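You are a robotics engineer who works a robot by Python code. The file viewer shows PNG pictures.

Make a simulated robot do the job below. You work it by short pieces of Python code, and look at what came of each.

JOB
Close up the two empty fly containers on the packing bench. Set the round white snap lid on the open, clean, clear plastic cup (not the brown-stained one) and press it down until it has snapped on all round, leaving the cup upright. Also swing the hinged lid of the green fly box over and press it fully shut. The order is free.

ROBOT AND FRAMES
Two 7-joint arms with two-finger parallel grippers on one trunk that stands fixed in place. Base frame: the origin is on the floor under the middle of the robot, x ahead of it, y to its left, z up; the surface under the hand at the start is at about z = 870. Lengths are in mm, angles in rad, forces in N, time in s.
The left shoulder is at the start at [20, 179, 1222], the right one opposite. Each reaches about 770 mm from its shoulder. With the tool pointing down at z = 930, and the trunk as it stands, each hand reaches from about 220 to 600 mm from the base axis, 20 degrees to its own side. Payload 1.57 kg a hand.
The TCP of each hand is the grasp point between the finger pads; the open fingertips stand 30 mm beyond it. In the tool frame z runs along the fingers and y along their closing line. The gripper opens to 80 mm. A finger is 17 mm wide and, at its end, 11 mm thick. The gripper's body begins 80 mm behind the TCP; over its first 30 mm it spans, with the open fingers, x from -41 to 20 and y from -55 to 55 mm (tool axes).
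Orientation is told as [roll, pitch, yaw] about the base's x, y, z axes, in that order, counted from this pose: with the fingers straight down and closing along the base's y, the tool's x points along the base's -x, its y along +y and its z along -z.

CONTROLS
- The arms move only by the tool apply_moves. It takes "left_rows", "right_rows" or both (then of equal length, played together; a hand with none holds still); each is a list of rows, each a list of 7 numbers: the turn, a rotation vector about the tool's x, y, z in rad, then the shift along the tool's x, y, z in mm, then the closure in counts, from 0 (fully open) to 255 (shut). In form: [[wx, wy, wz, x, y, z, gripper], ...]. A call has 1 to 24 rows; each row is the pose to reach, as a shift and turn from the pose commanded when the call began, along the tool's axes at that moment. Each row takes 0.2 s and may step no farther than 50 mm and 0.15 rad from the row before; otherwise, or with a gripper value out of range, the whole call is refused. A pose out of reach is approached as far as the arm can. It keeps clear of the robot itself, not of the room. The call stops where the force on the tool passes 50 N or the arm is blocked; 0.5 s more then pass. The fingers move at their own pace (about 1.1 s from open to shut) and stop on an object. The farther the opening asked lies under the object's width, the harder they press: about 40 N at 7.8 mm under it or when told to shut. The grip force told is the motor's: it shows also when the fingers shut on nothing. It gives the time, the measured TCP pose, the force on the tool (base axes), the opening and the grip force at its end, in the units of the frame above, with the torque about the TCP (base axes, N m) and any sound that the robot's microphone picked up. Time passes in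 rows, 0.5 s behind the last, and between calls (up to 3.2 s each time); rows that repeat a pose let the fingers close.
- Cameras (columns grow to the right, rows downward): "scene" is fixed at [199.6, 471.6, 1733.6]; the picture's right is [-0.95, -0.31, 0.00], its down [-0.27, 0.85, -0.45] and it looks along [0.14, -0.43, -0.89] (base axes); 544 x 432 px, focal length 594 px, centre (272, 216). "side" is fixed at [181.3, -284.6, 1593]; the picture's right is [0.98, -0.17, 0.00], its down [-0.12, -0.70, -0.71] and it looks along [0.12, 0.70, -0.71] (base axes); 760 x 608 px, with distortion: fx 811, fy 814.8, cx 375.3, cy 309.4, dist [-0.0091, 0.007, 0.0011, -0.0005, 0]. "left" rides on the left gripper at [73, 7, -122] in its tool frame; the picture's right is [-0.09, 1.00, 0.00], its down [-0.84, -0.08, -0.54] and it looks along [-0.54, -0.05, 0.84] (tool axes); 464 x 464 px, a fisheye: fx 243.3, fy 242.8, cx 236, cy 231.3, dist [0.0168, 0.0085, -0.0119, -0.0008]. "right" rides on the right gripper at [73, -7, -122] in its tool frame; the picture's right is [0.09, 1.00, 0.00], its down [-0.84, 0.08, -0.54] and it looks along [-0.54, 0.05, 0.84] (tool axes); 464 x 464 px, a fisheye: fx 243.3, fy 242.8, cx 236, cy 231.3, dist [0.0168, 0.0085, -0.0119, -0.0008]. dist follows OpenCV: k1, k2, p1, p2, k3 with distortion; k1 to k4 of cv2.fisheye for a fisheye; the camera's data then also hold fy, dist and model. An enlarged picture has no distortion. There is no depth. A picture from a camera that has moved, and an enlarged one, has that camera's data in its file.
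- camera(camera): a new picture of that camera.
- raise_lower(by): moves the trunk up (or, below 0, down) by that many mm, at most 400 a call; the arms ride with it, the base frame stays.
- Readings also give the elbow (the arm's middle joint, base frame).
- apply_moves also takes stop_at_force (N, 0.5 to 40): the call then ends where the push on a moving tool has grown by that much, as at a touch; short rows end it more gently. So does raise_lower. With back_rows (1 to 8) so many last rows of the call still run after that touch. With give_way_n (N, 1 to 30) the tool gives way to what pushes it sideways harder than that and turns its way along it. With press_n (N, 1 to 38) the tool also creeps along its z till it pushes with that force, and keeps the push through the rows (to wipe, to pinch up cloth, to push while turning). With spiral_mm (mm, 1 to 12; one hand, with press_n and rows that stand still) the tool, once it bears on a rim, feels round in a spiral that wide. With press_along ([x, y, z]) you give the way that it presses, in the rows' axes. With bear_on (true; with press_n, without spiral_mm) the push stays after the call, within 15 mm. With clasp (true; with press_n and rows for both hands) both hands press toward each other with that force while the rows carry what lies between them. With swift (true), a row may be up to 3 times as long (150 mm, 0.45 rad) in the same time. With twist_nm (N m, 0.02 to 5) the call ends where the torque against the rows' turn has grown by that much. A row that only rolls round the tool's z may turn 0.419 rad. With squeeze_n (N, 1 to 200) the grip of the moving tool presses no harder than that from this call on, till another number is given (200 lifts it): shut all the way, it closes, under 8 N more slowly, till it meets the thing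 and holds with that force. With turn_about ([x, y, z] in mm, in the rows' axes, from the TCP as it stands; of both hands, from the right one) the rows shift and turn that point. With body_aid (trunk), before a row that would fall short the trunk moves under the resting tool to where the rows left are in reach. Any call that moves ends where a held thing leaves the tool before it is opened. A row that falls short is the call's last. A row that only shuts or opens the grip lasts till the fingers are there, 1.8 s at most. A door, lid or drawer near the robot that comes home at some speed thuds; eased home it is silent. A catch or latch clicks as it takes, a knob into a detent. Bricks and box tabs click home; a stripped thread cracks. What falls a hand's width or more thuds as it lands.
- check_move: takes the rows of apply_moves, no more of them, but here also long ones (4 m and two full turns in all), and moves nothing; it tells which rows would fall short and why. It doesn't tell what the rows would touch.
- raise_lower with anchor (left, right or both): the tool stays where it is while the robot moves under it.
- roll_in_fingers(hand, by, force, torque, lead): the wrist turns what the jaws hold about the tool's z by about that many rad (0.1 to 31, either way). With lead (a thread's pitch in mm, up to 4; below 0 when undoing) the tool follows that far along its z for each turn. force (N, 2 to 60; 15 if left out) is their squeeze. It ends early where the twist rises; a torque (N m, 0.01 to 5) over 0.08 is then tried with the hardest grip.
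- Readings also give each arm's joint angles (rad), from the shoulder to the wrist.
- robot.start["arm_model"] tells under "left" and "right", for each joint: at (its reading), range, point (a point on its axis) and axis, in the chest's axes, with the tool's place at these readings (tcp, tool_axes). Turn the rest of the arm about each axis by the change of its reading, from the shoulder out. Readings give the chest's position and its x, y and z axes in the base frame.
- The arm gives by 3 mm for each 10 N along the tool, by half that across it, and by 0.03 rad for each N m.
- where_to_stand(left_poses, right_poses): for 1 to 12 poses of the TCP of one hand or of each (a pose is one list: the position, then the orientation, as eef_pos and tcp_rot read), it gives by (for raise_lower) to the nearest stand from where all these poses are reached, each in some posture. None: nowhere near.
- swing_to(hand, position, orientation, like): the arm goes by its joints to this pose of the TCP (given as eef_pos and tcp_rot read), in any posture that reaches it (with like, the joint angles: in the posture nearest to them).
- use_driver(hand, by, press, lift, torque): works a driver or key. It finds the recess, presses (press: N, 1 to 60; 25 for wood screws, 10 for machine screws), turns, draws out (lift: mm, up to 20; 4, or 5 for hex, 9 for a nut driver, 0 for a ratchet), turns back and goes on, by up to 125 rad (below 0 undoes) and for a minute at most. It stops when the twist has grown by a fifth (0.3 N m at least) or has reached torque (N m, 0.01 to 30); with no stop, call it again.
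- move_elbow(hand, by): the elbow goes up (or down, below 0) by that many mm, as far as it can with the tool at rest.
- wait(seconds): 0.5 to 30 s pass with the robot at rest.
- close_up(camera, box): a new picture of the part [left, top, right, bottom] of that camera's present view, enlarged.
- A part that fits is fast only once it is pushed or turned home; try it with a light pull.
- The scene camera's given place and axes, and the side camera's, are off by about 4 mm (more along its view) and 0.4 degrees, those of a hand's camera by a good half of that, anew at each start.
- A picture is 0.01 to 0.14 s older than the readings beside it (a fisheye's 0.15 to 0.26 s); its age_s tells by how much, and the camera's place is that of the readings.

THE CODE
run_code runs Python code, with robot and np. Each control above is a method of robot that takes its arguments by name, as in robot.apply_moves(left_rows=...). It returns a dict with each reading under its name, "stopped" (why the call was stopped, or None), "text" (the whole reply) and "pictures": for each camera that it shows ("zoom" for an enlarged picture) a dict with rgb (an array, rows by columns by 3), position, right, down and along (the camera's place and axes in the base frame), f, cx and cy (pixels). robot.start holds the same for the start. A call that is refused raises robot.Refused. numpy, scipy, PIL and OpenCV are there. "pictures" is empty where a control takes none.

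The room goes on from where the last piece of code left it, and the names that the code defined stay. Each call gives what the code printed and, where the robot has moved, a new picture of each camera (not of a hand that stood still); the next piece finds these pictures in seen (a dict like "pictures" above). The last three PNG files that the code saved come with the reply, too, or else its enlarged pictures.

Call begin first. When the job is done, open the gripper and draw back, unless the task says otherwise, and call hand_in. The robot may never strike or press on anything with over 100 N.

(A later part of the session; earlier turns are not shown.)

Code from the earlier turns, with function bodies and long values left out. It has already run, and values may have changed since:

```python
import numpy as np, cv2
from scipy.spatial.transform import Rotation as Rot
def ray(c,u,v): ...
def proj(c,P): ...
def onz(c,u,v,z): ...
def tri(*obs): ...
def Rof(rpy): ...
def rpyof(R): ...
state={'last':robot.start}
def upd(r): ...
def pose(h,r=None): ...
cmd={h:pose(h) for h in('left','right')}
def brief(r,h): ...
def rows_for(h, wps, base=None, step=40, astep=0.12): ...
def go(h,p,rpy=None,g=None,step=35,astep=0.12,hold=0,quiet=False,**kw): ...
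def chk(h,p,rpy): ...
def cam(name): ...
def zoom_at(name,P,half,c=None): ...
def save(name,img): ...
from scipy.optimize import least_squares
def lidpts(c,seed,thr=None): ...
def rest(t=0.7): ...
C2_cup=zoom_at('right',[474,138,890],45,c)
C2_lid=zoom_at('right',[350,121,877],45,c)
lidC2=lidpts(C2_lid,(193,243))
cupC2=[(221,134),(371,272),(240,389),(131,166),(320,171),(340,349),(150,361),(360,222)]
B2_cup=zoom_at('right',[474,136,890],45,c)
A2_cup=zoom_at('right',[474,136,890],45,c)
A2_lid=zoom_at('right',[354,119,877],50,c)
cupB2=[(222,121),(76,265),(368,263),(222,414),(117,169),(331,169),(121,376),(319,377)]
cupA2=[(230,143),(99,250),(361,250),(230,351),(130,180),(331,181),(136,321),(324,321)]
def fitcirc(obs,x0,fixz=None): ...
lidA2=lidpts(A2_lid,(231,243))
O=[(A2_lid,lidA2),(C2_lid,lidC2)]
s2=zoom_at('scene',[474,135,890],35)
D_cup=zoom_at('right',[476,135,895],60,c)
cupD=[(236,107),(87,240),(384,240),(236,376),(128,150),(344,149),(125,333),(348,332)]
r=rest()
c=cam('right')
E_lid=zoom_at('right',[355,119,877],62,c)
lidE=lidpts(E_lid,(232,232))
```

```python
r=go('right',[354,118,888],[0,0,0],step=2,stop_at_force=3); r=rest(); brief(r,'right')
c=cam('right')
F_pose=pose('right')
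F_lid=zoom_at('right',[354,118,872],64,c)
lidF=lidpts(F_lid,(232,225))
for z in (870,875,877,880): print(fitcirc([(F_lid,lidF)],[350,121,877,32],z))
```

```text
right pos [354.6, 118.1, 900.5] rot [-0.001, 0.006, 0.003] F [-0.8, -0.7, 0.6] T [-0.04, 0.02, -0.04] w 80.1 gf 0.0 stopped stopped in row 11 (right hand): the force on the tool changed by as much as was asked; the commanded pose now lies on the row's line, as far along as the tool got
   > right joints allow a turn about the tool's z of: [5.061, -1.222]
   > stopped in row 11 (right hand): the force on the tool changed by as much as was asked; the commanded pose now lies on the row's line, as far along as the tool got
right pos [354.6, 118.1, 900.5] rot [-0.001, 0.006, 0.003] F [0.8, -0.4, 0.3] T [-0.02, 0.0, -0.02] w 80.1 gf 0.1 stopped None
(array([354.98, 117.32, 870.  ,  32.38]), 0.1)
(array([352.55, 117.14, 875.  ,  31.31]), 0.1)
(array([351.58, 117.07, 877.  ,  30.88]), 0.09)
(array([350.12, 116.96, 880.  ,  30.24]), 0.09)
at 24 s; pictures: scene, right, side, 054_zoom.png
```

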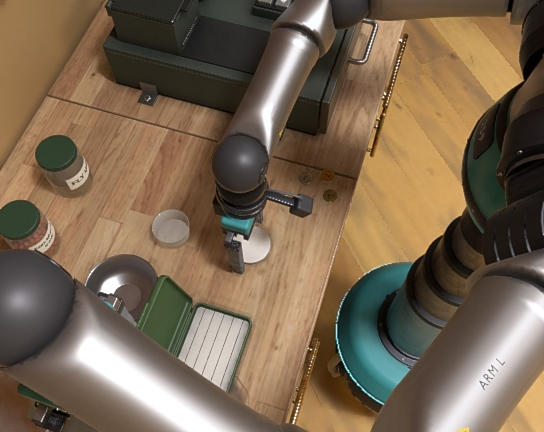

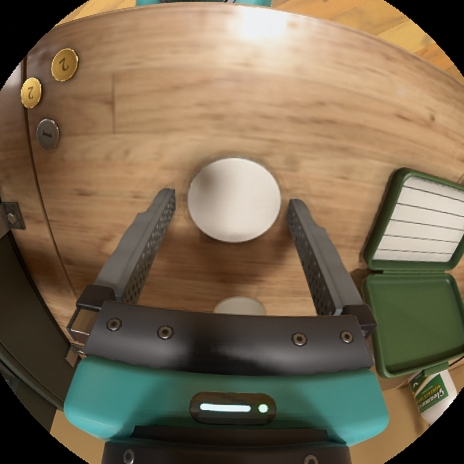

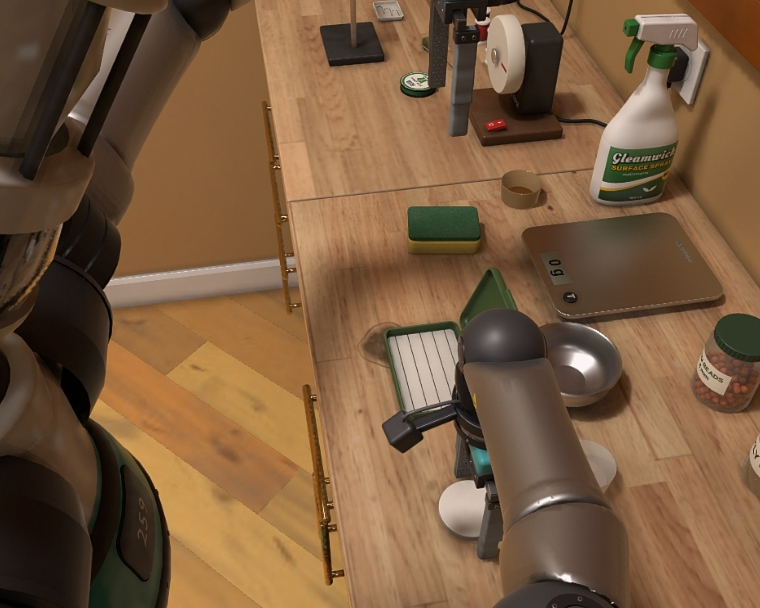

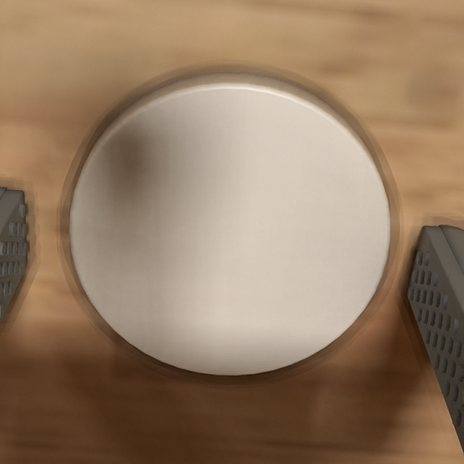

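```python
p,R=F_pose
def t2b(q,ps=None):
    p,R=ps or pose('right'); return p+np.atleast_2d(q)@R.T
def b2t(P,ps=None):
    p,R=ps or pose('right'); return (np.atleast_2d(P)-p)@R
zl=robot.close_up(camera='right',box=[140,170,220,250])['pictures']['zoom']
zr=robot.close_up(camera='right',box=[250,180,330,260])['pictures']['zoom']
ims=[]
for zc,s in((zl,-1),(zr,1)):
    im=cv2.resize(zc['rgb'],None,fx=1.5,fy=1.5,interpolation=cv2.INTER_CUBIC)
    im=np.clip(im.astype(float)*1.5,0,255).astype(np.uint8)
    Q=np.array([[8.5,40*s,0],[8.5,40*s,30],[-8.5,40*s,30],[-8.5,40*s,0]])
    uv=proj(zc,t2b(Q,F_pose))*1.5
    print(uv/1.5)
    cv2.polylines(im,[uv.astype(np.int32)],False,(255,0,0),1)
    ims.append(im)
save('fing.png',np.hstack(ims))
```

```text
[[167.6   229.654]
 [228.008 117.442]
 [233.789 239.711]
 [178.258 366.235]]
[[304.033 231.82 ]
 [245.429 111.765]
 [216.785 229.665]
 [266.841 362.418]]
at 24 s; pictures: fing.png
```

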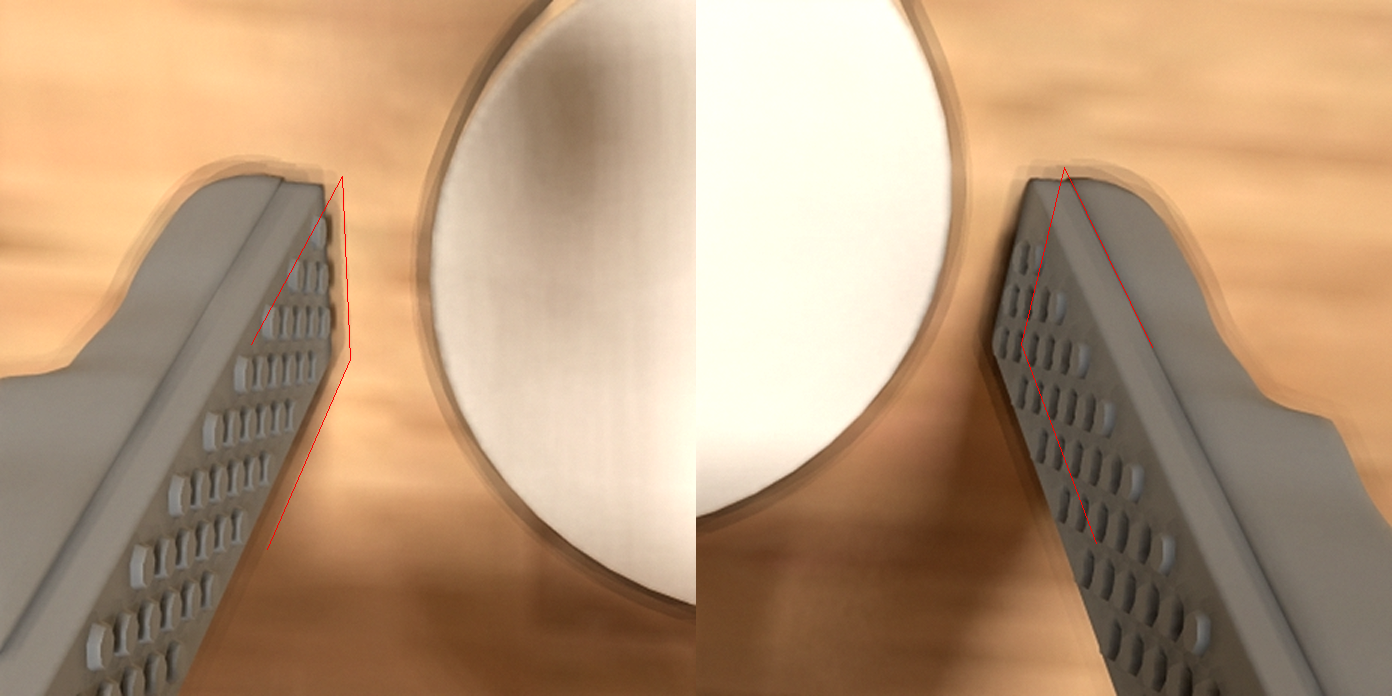

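```python
r=go('right',[354,118,970],[0,0,0],quiet=True)
r=go('right',[476,137,970],[0,0,-1.571],quiet=True)
r=go('right',[476,137,940],[0,0,-1.571],step=12,quiet=True); r=rest(1); brief(r,'right')
G_pose=pose('right'); c=cam('right'); G_cup=zoom_at('right',[476,137,895],55,c)
r=go('right',[476,137,940],[0,0,-3.14],quiet=True); r=rest(1); brief(r,'right')
H_pose=pose('right'); c=cam('right'); H_cup=zoom_at('right',[476,137,895],55,c)
```

```text
right pos [475.1, 137.3, 941.2] rot [0.001, -0.005, -1.57] F [0.4, 0.0, -0.2] T [0.01, -0.04, 0.0] w 80.1 gf 0.2 stopped None
right pos [475.3, 137.5, 940.4] rot [-0.001, -0.001, 3.141] F [-0.2, -0.7, 0.2] T [0.01, -0.01, -0.03] w 80.1 gf 0.0 stopped None
at 34 s; pictures: scene, right, side, 063_zoom.png, 067_zoom.png
```

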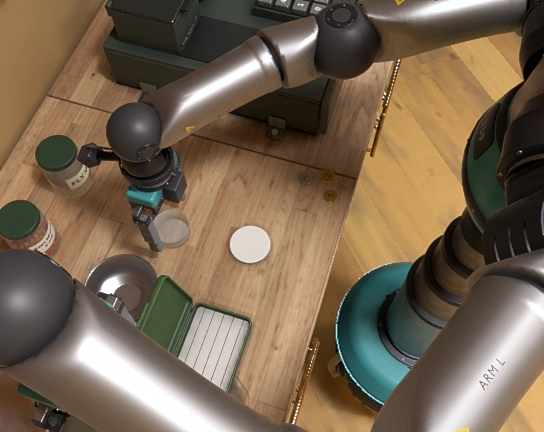

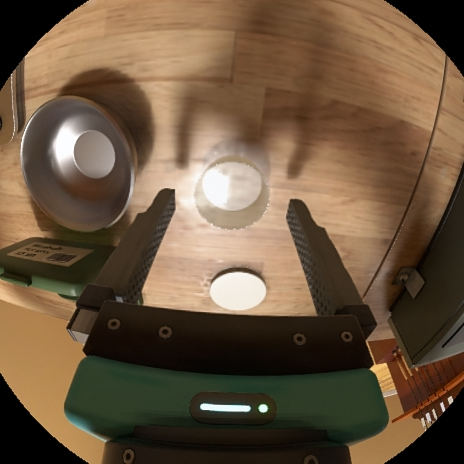

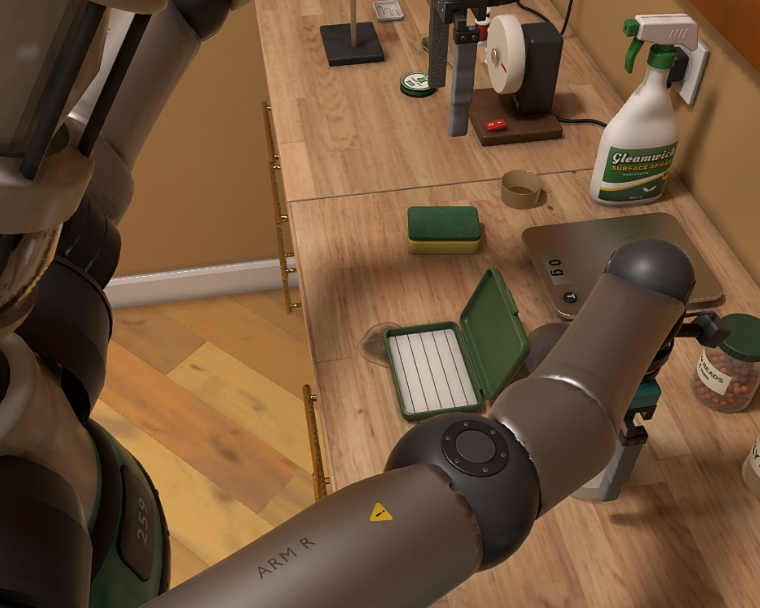

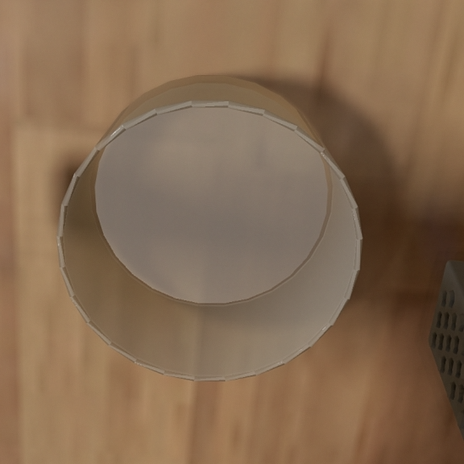

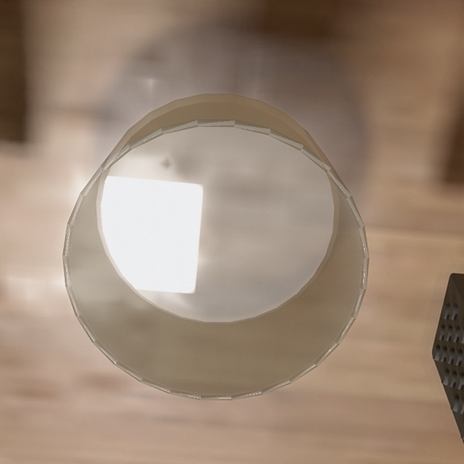

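```python
cupG=[(210,101),(57,238),(362,238),(210,381),(99,142),(322,144),(97,335),(322,338)]
cupH=[(216,121),(63,258),(369,258),(216,399),(104,163),(329,165),(104,356),(329,355)]
def corr(c,x):
    M=np.stack([c['right'],c['down'],c['along']],1)
    M2=M@Rot.from_rotvec(x[3:6]).as_matrix()
    d=dict(c); d['position']=np.array(c['position'])+M@x[:3]; d['right'],d['down'],d['along']=M2.T
    return d
cupO=[(A2_cup,cupA2),(B2_cup,cupB2),(C2_cup,cupC2),(D_cup,cupD),(G_cup,cupG),(H_cup,cupH)]
lidO=[(A2_lid,lidA2),(C2_lid,lidC2)]
fpts=[(zl,(322/1.5,185/1.5),(8.5,-40,30)),(zl,(330/1.5,360/1.5),(-8.5,-40,30)),(zr,(334/1.5,180/1.5),(8.5,40,30)),(zr,(297/1.5,343/1.5),(-8.5,40,30))]
def res(x,verbose=False):
    out=list(x[:3]/2.0)+list(x[3:6]/0.004)
    for O,q in((cupO,x[6:10]),(lidO,x[10:14])):
        for c,pts in O:
            cc=corr(c,x); f,_=fitc(cc,pts,q[2])
            e=[(f[0]-q[0])/0.5,(f[1]-q[1])/0.5,(f[2]-q[3])/0.1]
            if verbose: print(np.round(f,2))
            out+=e
    out.append((x[12]-877)/0.7)
    for c,uv,q in fpts:
        P=onz(corr(c,x),*uv,t2b(q,F_pose)[0,2]); e=(P-t2b(q,F_pose)[0])[:2]
        if verbose: print('f',e)
        out+=list(e/0.6)
    return np.array(out)
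def fitc(c,pts,z):
    P=np.array([onz(c,u,v,z)[:2] for u,v in pts]); m=P.mean(0);P=P-m
    s=np.linalg.lstsq(np.c_[2*P,np.ones(len(P))],(P**2).sum(1),rcond=None)[0]
    r=np.sqrt(s[2]+s[0]**2+s[1]**2)
    return np.array([s[0]+m[0],s[1]+m[1],r]),np.std(np.hypot(*(P-s[:2]).T))
s=least_squares(res,np.r_[np.zeros(6),476,137,900,28,351,119,877,31],x_scale=[1,1,1,.002,.002,.002]+[1]*8)
XR=s.x; print(XR, s.cost); res(XR,True)
print(np.sqrt(np.diag(np.linalg.inv(s.jac.T@s.jac))))
print('F lid',fitc(corr(F_lid,XR),lidF,XR[12]),'E',fitc(corr(E_lid,XR),lidE,XR[12]))
```

```text
[  1.863  -0.511  -4.032  -0.001   0.004   0.001 474.152 137.528 899.359  28.468 350.919 121.345 877.25   31.64 ] 19.625241178938317
[473.24 137.48  28.46]
[475.17 136.68  28.41]
[473.6  137.8   28.46]
[475.1  137.49  28.68]
[474.15 138.07  28.38]
[473.64 137.65  28.41]
[350.86 120.8   31.68]
[350.98 121.89  31.6 ]
f [-0.373 -0.147]
f [-0.76  -0.254]
f [0.118 0.638]
f [-0.814  0.75 ]
[0.612 0.54  0.804 0.003 0.003 0.003 0.238 0.226 0.686 0.129 0.48  0.46  0.65  0.151]
F lid (array([350.334, 119.425,  31.518]), np.float64(0.10158997084811057)) E (array([350.347, 120.125,  31.394]), np.float64(0.062321623949157565))
at 34 s; pictures: none, as the robot has not moved
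```

```python
r=go('right',[476,137,975],[0,0,-1.571],quiet=True)
r=go('right',[350.5,120,960],[0,0,0],quiet=True)
r=go('right',[350.5,120,910],[0,0,0],step=12,quiet=True); r=rest(); brief(r,'right')
def nudge(h,p,rpy=None,n=2,tol=0.35,**kw):
    # correct by the measured error
    for i in range(n):
        pm,Rm=pose(h); Rt=Rof(rpy) if rpy is not None else Rm
        if np.linalg.norm(pm-p)<tol and np.linalg.norm(Rot.from_matrix(Rm.T@Rt).as_rotvec())<0.004: break
        cmd[h]=(pm,Rm)
        go(h,p,Rt,step=3,quiet=True,**kw); rest(0.5)
    brief(state['last'],h)
nudge('right',np.array([350.5,120,906]),[0,0,0])
nudge('right',np.array([350.5,120,901.3]),[0,0,0],n=1,stop_at_force=3)
```

```text
right pos [348.8, 121.0, 909.7] rot [0.003, -0.004, -0.003] F [0.0, -0.5, 0.7] T [0.0, -0.02, 0.0] w 80.1 gf 0.0 stopped None
right pos [351.5, 119.4, 905.9] rot [0.001, -0.005, 0.007] F [-0.1, -0.3, -0.7] T [0.03, -0.01, -0.01] w 80.1 gf 0.2 stopped None
right pos [350.5, 120.3, 900.8] rot [-0.003, 0.005, -0.001] F [-0.1, 0.1, -0.4] T [-0.04, 0.04, 0.01] w 80.1 gf 0.0 stopped None
at 46 s; pictures: scene, right, side
```

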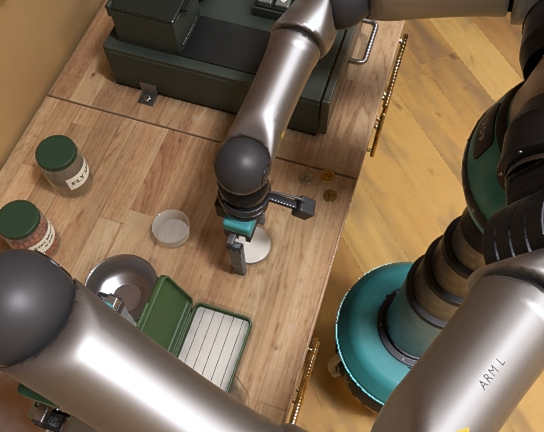

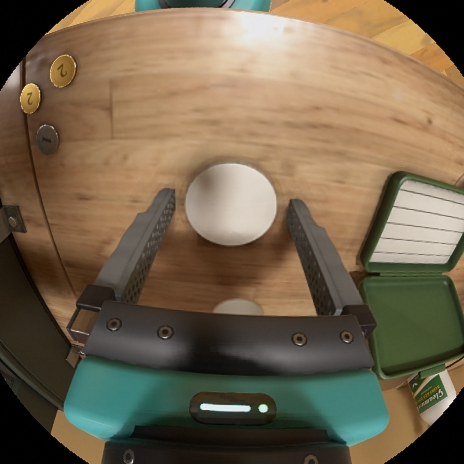

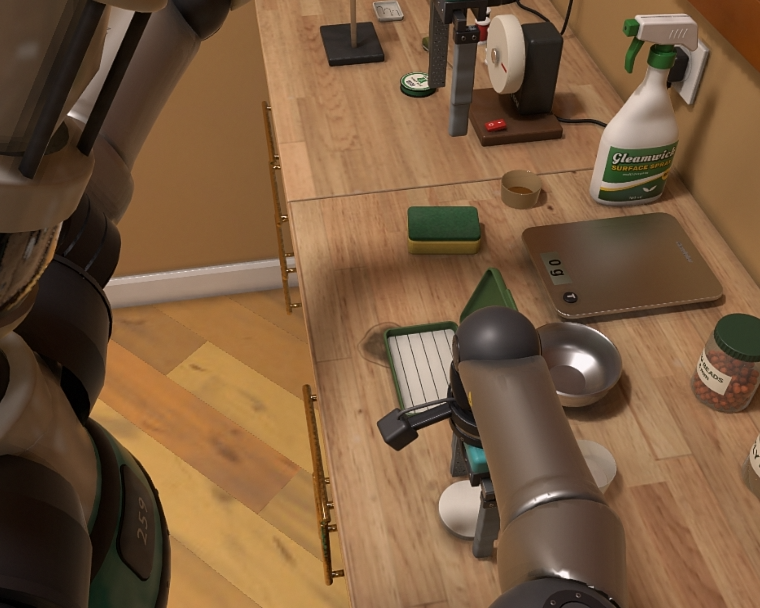

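```python
r=go('right',cmd['right'][0],None,g=255,hold=7,squeeze_n=14)
r=rest(); brief(r,'right')
c=cam('right'); I_pose=pose('right'); I_lid=zoom_at('right',[350.5,120,875],64,c)
r=go('right',cmd['right'][0]+[0,0,25],None,step=5); r=rest(); brief(r,'right')
c=cam('right'); J_pose=pose('right'); J_lid=zoom_at('right',J_pose[0]+[0,0,-26],64,c)
```

```text
right pos [350.5, 120.3, 900.8] rot [-0.003, 0.005, -0.001] F [0.0, 0.0, -0.1] T [-0.02, 0.03, 0.02] w 63.9 gf 12.2 stopped None
   > right joints allow a turn about the tool's z of: [5.061, -1.222]
right pos [350.5, 120.3, 900.8] rot [-0.003, 0.005, -0.001] F [0.5, -0.8, -0.2] T [0.0, 0.0, 0.02] w 63.9 gf 11.6 stopped None
right pos [349.8, 121.0, 926.9] rot [-0.003, 0.005, -0.001] F [0.3, 0.4, 0.1] T [0.04, 0.03, 0.0] w 63.9 gf 11.8 stopped None
   > right joints allow a turn about the tool's z of: [4.887, -1.396]
right pos [350.0, 120.9, 926.5] rot [-0.003, 0.005, -0.001] F [-0.4, 1.2, -0.8] T [0.02, -0.01, 0.0] w 63.9 gf 11.7 stopped None
at 52 s; pictures: scene, right, side, 083_zoom.png, 087_zoom.png
```

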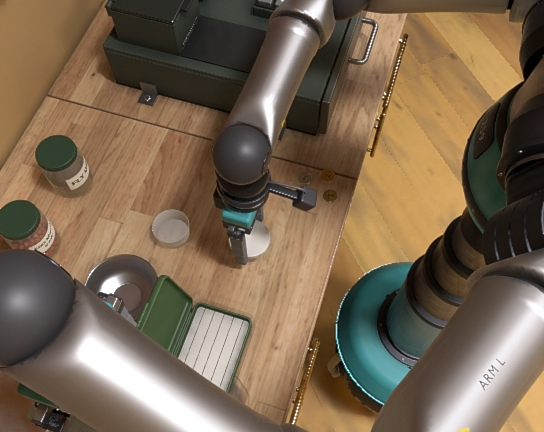

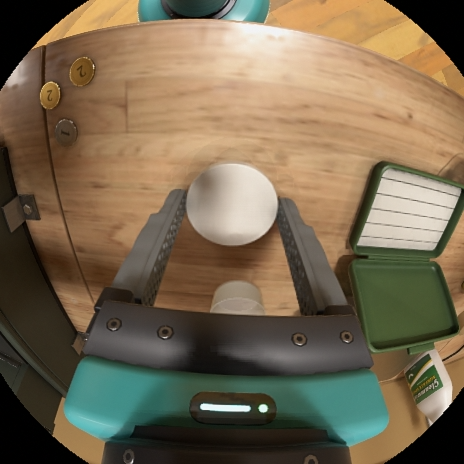

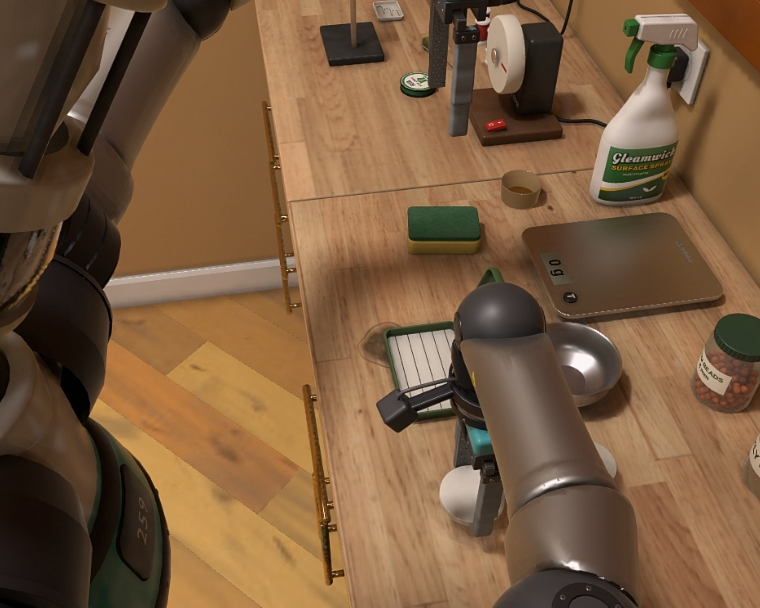

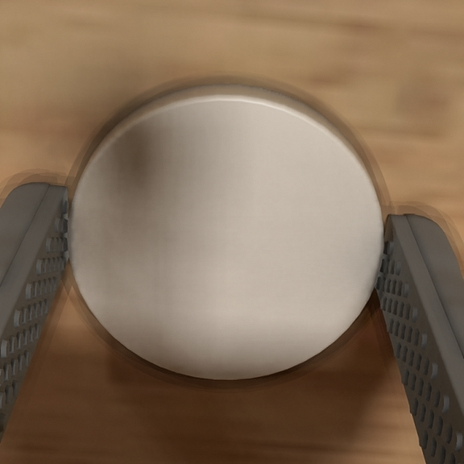

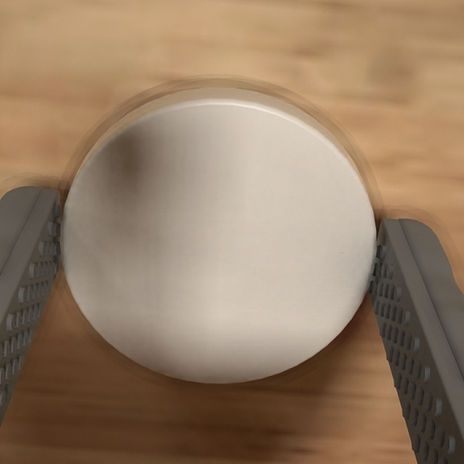

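```python
def edgepts(c,seed,angs,rng=(120,175)):
    from scipy.ndimage import map_coordinates
    b=cv2.GaussianBlur(c['rgb'][:,:,2].astype(float),(0,0),1); pts=[]
    for a in angs:
        t=np.arange(*rng,0.25);u=seed[0]+t*np.cos(a);v=seed[1]+t*np.sin(a)
        pr=map_coordinates(b,[v,u],order=1,mode='nearest'); i=np.argmin(np.gradient(pr)); pts.append((u[i],v[i]))
    return pts
angs=np.radians([25,45,65,90,115,135,155])
ptsJ=edgepts(J_lid,(220,242),angs)+[(220,101)]
for tz in (23,24,25):
    f=fitc(corr(J_lid,XR),ptsJ,J_pose[0][2]-tz); print(tz,f,b2t([f[0][0],f[0][1],J_pose[0][2]-tz],J_pose))
r=go('right',[350.5,120,965],[0,0,0],step=15,quiet=True)
r=go('right',[474.2,137.5,965],[0,0,0],step=20,quiet=True)
r=go('right',[474.2,137.5,938],[0,0,0],step=6,quiet=True,stop_at_force=3); r=rest(1); brief(r,'right')
c=cam('right'); K_pose=pose('right'); K_lid=zoom_at('right',K_pose[0]+[0,0,-30],64,c)
K_sc=zoom_at('scene',[474,135,895],32)
K_sd=zoom_at('side',[474,135,895],45)
```

```text
23 (array([350.681, 120.289,  31.282]), np.float64(0.04840962759543663)) [[-0.797 -0.541 22.998]]
24 (array([351.192, 120.32 ,  31.494]), np.float64(0.04873843257912927)) [[-1.312 -0.507 23.995]]
25 (array([351.703, 120.35 ,  31.707]), np.float64(0.04906723756282336)) [[-1.828 -0.473 24.993]]
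right pos [474.7, 137.5, 938.9] rot [-0.002, 0.005, -0.003] F [0.1, -0.1, 0.6] T [0.01, -0.04, -0.01] w 63.9 gf 11.7 stopped None
at 57 s; pictures: scene, right, side, 094_zoom.png, 096_zoom.png, 098_zoom.png
```

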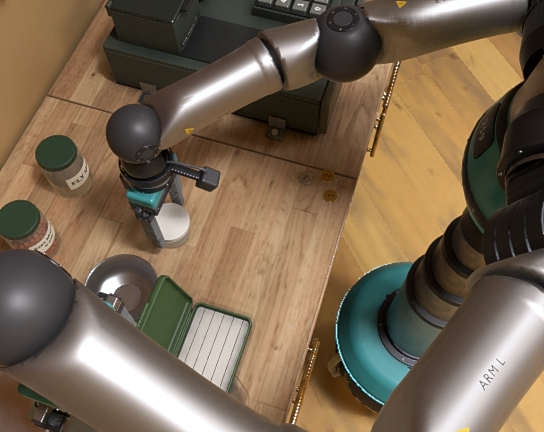

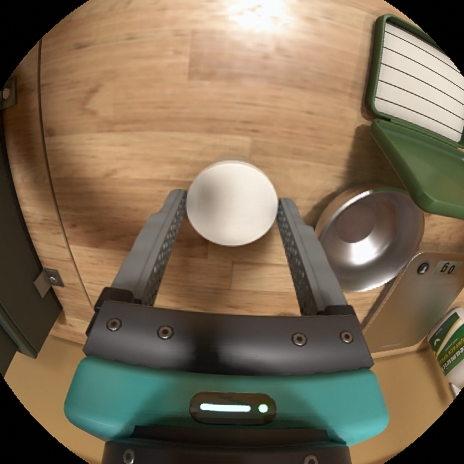

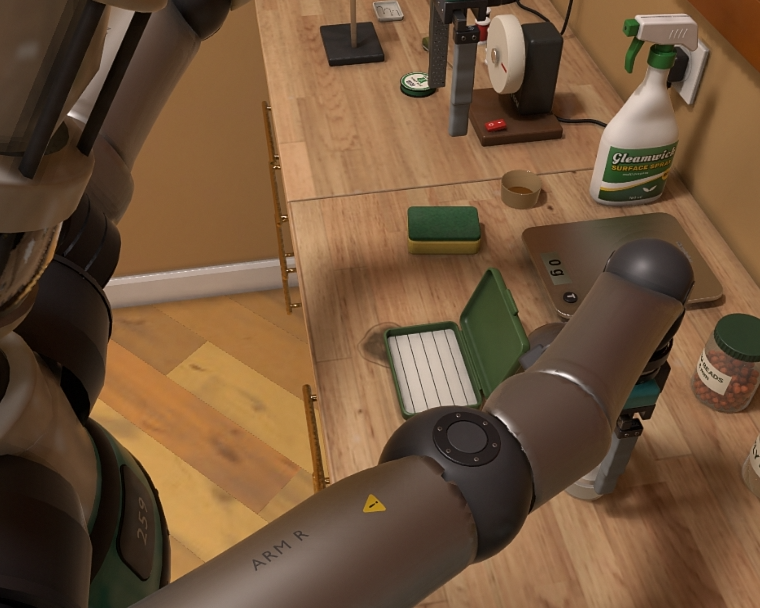

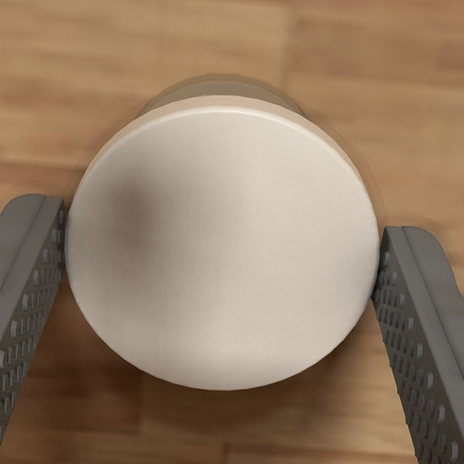

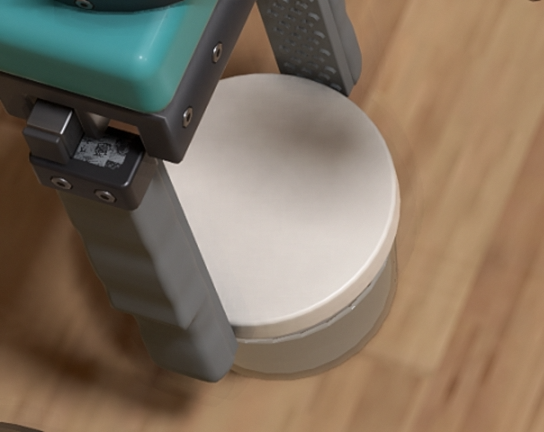

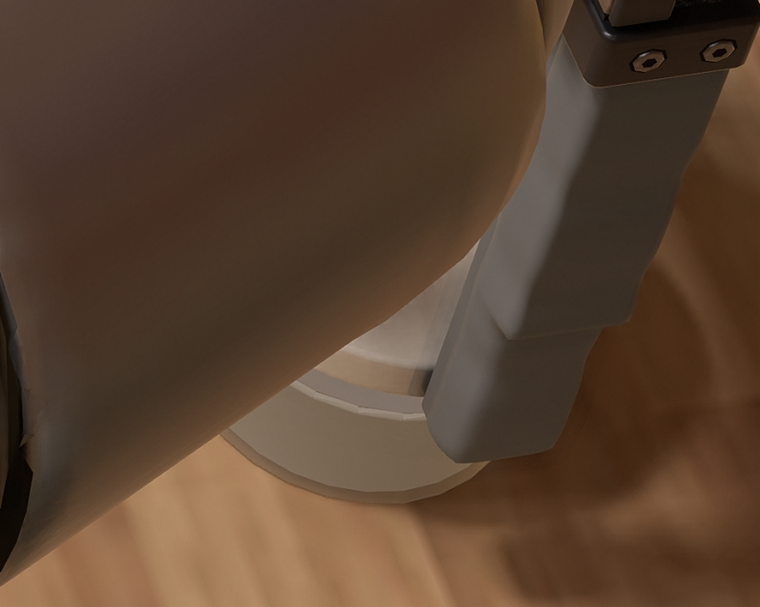

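```python
def Rtool(z,x):
    z=np.array(z,float);z/=np.linalg.norm(z);x=np.array(x,float);x-=z*(x@z);x/=np.linalg.norm(x)
    return np.stack([x,np.cross(z,x),z],1)
for tilt,p in ((30,[485,340,1030]),(40,[485,340,1030]),(30,[470,330,1040])):
    t=np.radians(tilt)
    R=Rtool([0,-np.sin(t),-np.cos(t)],[0,1,0])
    print(tilt,p,rpyof(R)); chk('left',p,rpyof(R))
print(state['last']['left_joint angles'],state['last']['right_elbow'])
```

```text
30 [485, 340, 1030] [ 0.    -0.524 -1.571]
every row is in reach
40 [485, 340, 1030] [ 0.    -0.698 -1.571]
every row is in reach
30 [470, 330, 1040] [ 0.    -0.524 -1.571]
every row is in reach
[1.972, 1.225, -1.536, 1.45, 1.662, -1.995, 0.246] [271.3, -39.5, 1184.8]
at 57 s; pictures: scene, side
```

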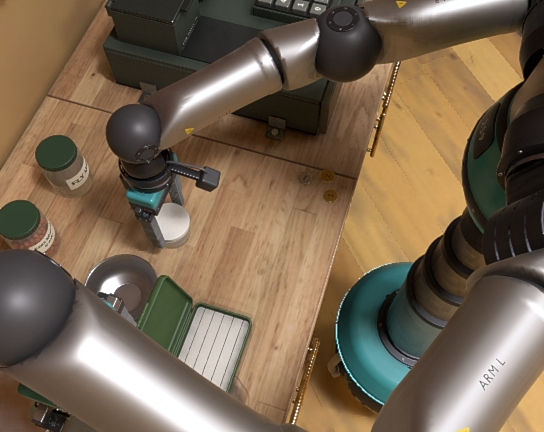

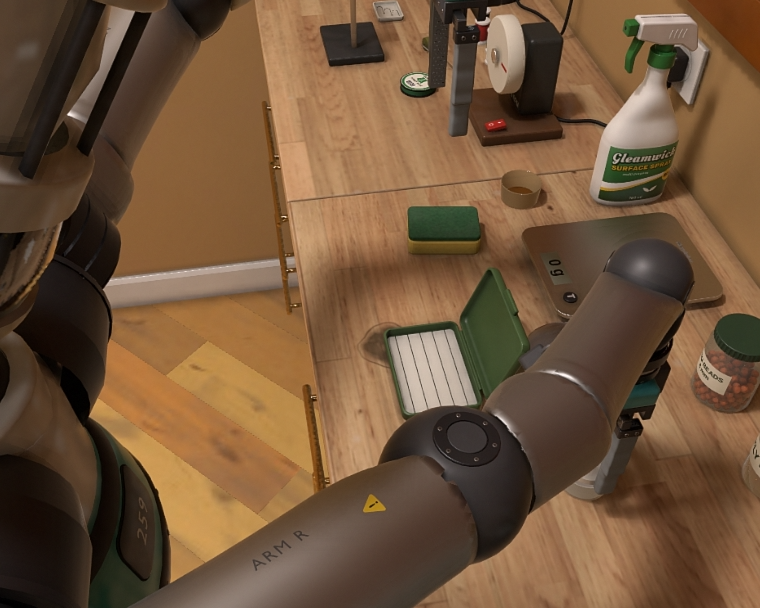

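```python
cmd['left']=pose('left')
r=go('left',[485,330,1040],[0,-0.66,-1.571],step=20,astep=0.1); r=rest(1)
c=cam('left'); L1=zoom_at('left',[474,137,900],39,c)
save('L1.png',cv2.resize(L1['rgb'],None,fx=2,fy=2,interpolation=cv2.INTER_CUBIC))
```

```text
left pos [486.8, 331.4, 1039.2] rot [0.003, -0.663, -1.576] F [0.4, -0.3, 0.8] T [0.02, -0.01, 0.04] w 80.3 gf 0.0 stopped None
   > left joints allow a turn about the tool's z of: [1.222, -4.887]
at 62 s; pictures: scene, left, side, L1.png
```

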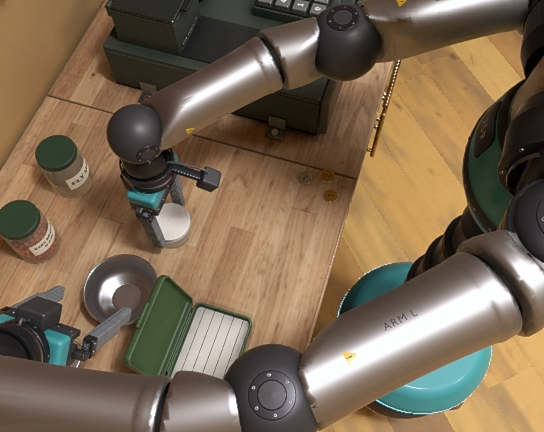

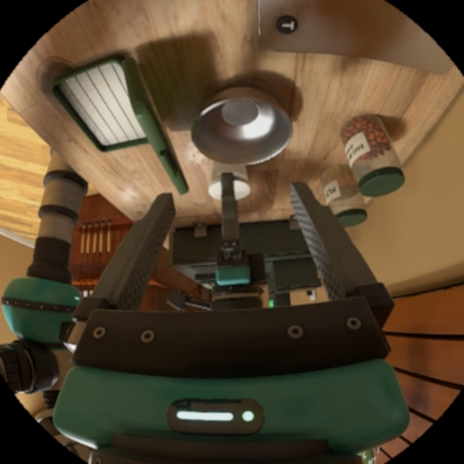

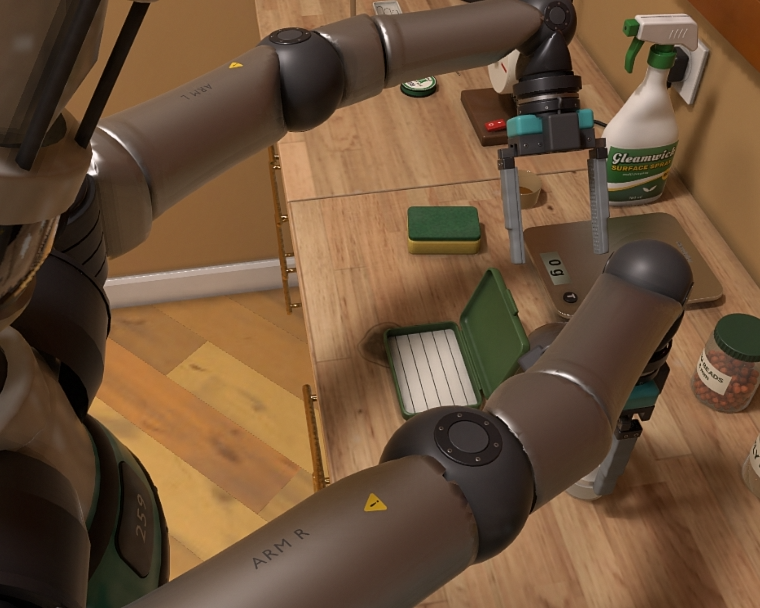

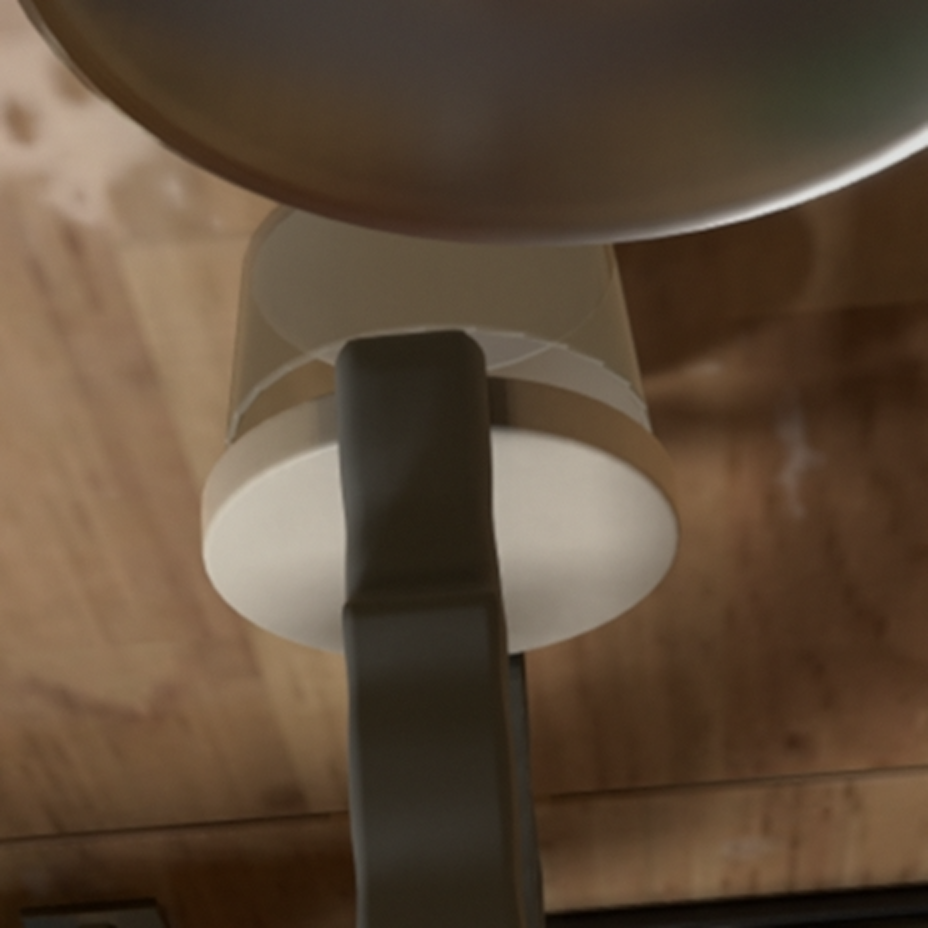

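```python
rim_s2=[(272,120),(156,232),(384,215),(260,326),(185,157),(355,150),(190,300),(345,293)]
print('scene rim',fitc(s2,rim_s2,900))
K_sc=zoom_at('scene',[474,135,895],32)
def circ(c,cx,cy,z,r,n=90):
    a=np.linspace(0,2*np.pi,n); return proj(c,np.c_[cx+r*np.cos(a),cy+r*np.sin(a),np.full(n,z)])
def overlay(c,cs,name,k=2,gain=1.0):
    im=cv2.resize(c['rgb'],None,fx=k,fy=k,interpolation=cv2.INTER_CUBIC)
    im=np.clip(im*gain,0,255).astype(np.uint8)
    for (q,col) in cs:
        for u,v in circ(c,*q): cv2.circle(im,(int(round((u+.5)*k-.5)),int(round((v+.5)*k-.5))),1,col,-1)
    save(name,im)
f=fitc(s2,rim_s2,900)[0]
overlay(K_sc,[((f[0],f[1],900,f[2]),(255,0,0)),((f[0],f[1],915,31.7),(0,0,255))],'o1.png')
Kc=corr(K_lid,XR)
bD=[(236,81),(180,95),(292,95),(155,114),(318,114)]
Dc=corr(D_cup,XR); fD=fitc(Dc,cupD,899.4)[0]
print([np.hypot(*(onz(Dc,u,v,870)[:2]-fD[:2])) for u,v in bD])
rb=np.mean([np.hypot(*(onz(Dc,u,v,870)[:2]-fD[:2])) for u,v in bD])
overlay(Kc,[((474.2,137.5,870,rb),(255,0,0)),((474.2,137.5,K_pose[0][2]-24,31.5),(0,0,255))],'o2.png')
```

```text
scene rim (array([471.921, 140.038,  28.697]), np.float64(0.23554391073282888))
[np.float64(25.230302823040034), np.float64(25.21351015275223), np.float64(25.20151239050427), np.float64(25.080530245302075), np.float64(25.19090383875482)]
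at 62 s; pictures: o1.png, o2.png
```

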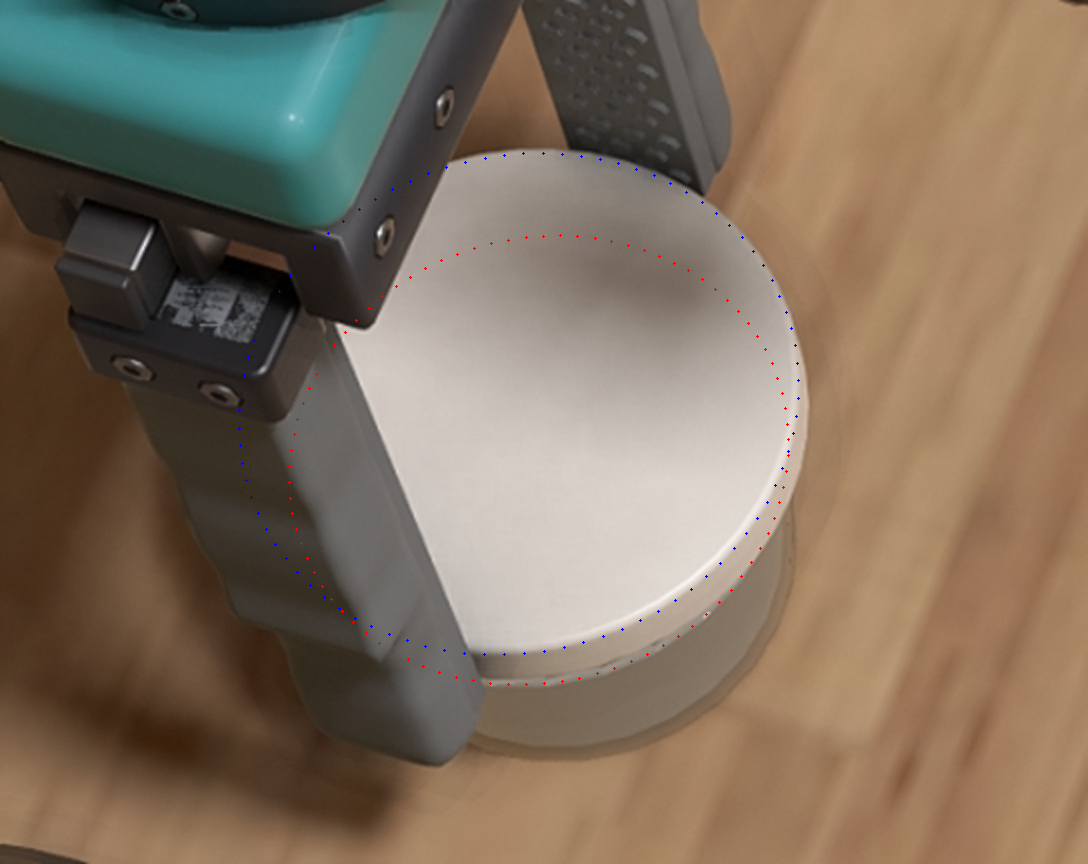

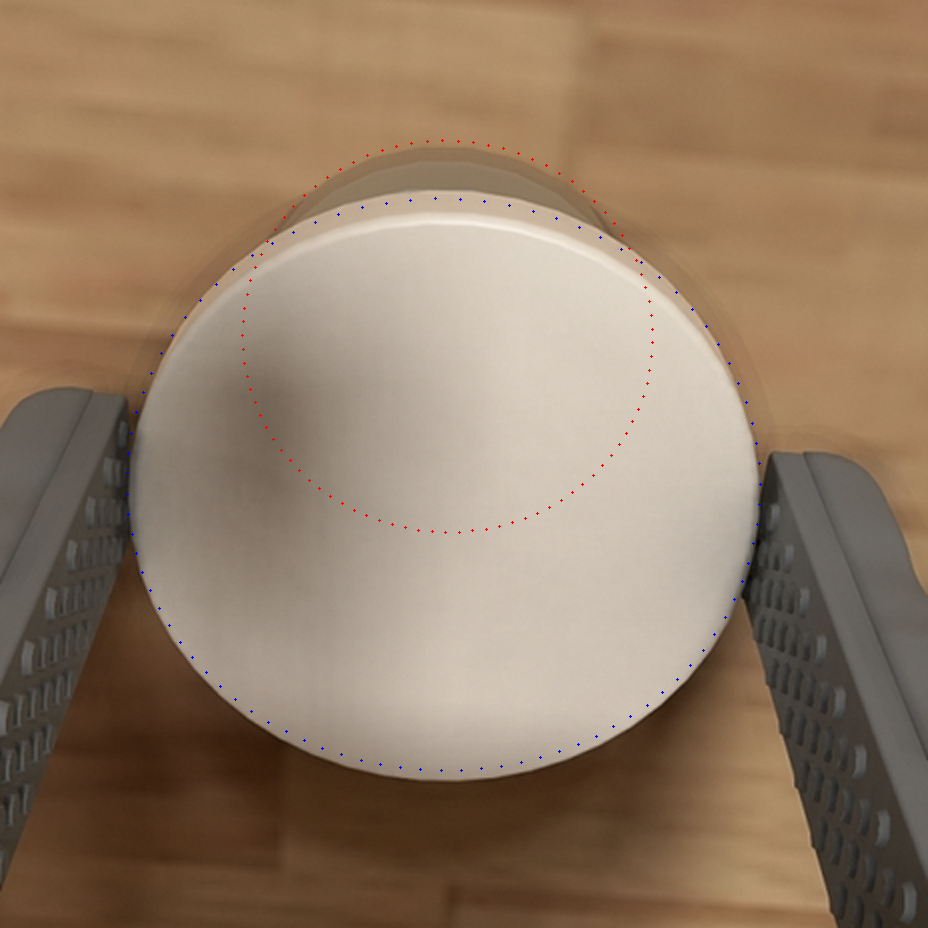

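```python
p=cmd['right'][0]
r=go('right',p+[-0.2,0,-18],None,step=1,stop_at_force=3); r=rest(1); brief(r,'right')
def lview(name='L.png',P=[474,137,895],half=39,gain=1.3):
    c=cam('left'); L=zoom_at('left',P,half,c)
    im=cv2.resize(L['rgb'],None,fx=2,fy=2,interpolation=cv2.INTER_CUBIC)[::-1,::-1]
    save(name,np.clip(im*gain,0,255)); return L
L2=lview()
```

```text
right pos [473.7, 136.0, 923.7] rot [0.0, 0.005, -0.003] F [-0.2, -0.8, 2.2] T [0.01, -0.02, 0.01] w 63.9 gf 11.6 stopped stopped in row 18 (right hand): the force on the tool changed by as much as was asked; the commanded pose now lies on the row's line, as far along as the tool got
   > right joints allow a turn about the tool's z of: [5.236, -0.698]
   > heard: snap
   > stopped in row 18 (right hand): the force on the tool changed by as much as was asked; the commanded pose now lies on the row's line, as far along as the tool got
right pos [473.6, 136.0, 923.7] rot [-0.002, 0.005, -0.003] F [-0.6, -0.6, 0.7] T [0.0, 0.01, 0.02] w 63.9 gf 11.4 stopped None
at 67 s; pictures: scene, right, side, L.png
```

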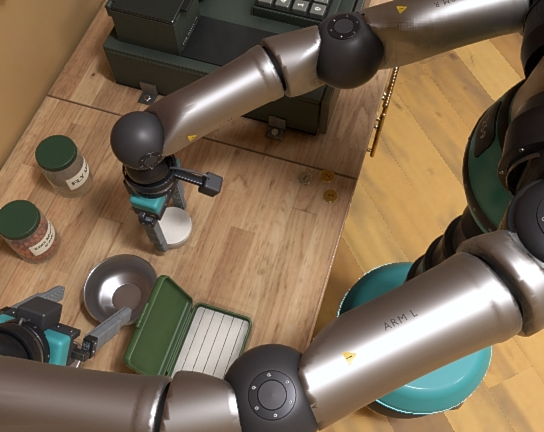

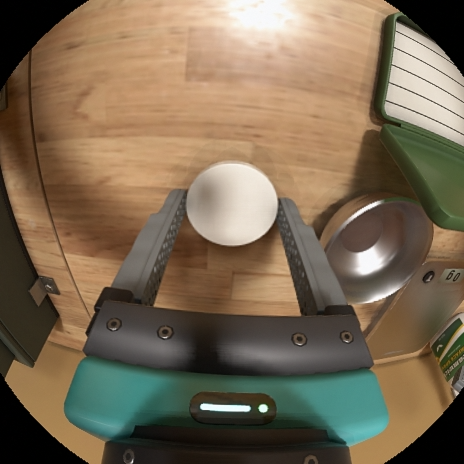

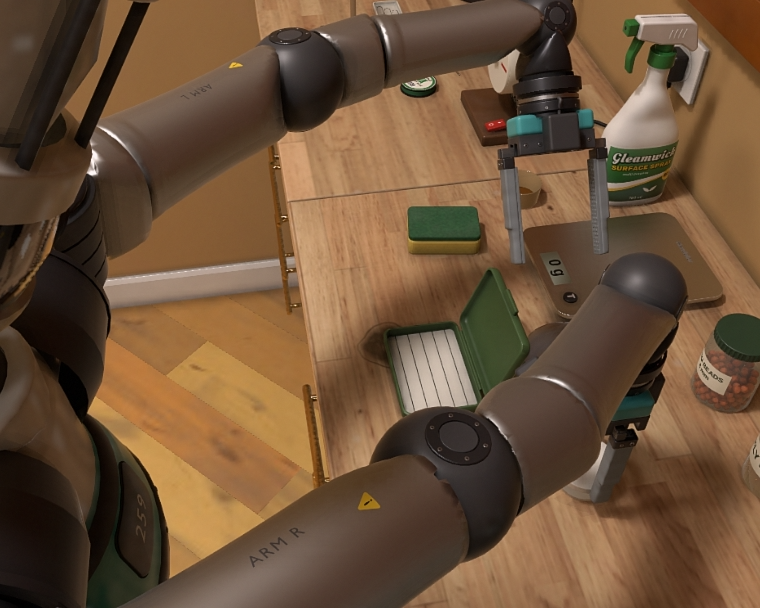

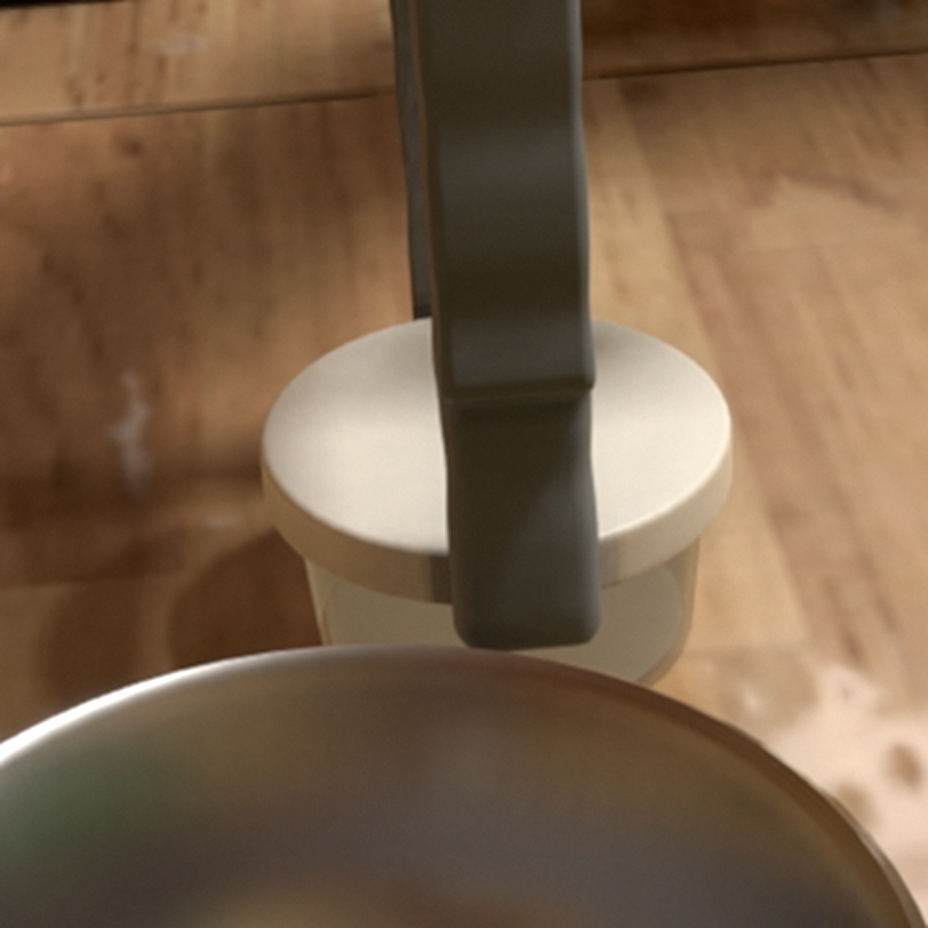

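```python
p=cmd['right'][0].copy()
r=go('right',p,None,g=0,hold=3,quiet=True)
r=go('right',[474,136.5,950],[0,0,0],step=8,quiet=True); rest(0.7)
c=cam('right'); M_lid=zoom_at('right',[474,137,900],55,c)
L3=lview('L3.png')
r=go('right',[474,136.5,950],None,g=255,hold=3,squeeze_n=30,quiet=True)
r=go('right',[474,136.5,938],None,step=4,quiet=True)
r=go('right',[474,136.5,922],None,step=1,stop_at_force=3)
r=go('right',cmd['right'][0],None,hold=14,press_n=20)
r=go('right',cmd['right'][0]+[0,0,12],None,step=3)
```

```text
right pos [472.8, 138.0, 931.0] rot [0.002, -0.004, -0.005] F [0.0, 1.0, 1.3] T [-0.01, 0.03, 0.03] w 0.0 gf 0.0 stopped stopped in row 10 (right hand): the force on the tool changed by as much as was asked; the commanded pose now lies on the row's line, as far along as the tool got
   > right joints allow a turn about the tool's z of: [5.236, -0.698]
   > stopped in row 10 (right hand): the force on the tool changed by as much as was asked; the commanded pose now lies on the row's line, as far along as the tool got
right pos [473.7, 138.4, 930.9] rot [0.002, -0.009, -0.003] F [-1.2, -0.9, 18.4] T [-0.02, 0.08, 0.01] w 0.0 gf 0.0 stopped None
   > right joints allow a turn about the tool's z of: [5.236, -0.698]
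right pos [473.5, 137.5, 931.8] rot [0.002, -0.004, -0.005] F [0.0, -0.1, -0.5] T [-0.03, 0.03, 0.0] w 0.0 gf 0.0 stopped None
   > right joints allow a turn about the tool's z of: [5.236, -0.698]
at 82 s; pictures: scene, right, side, L3.png
```

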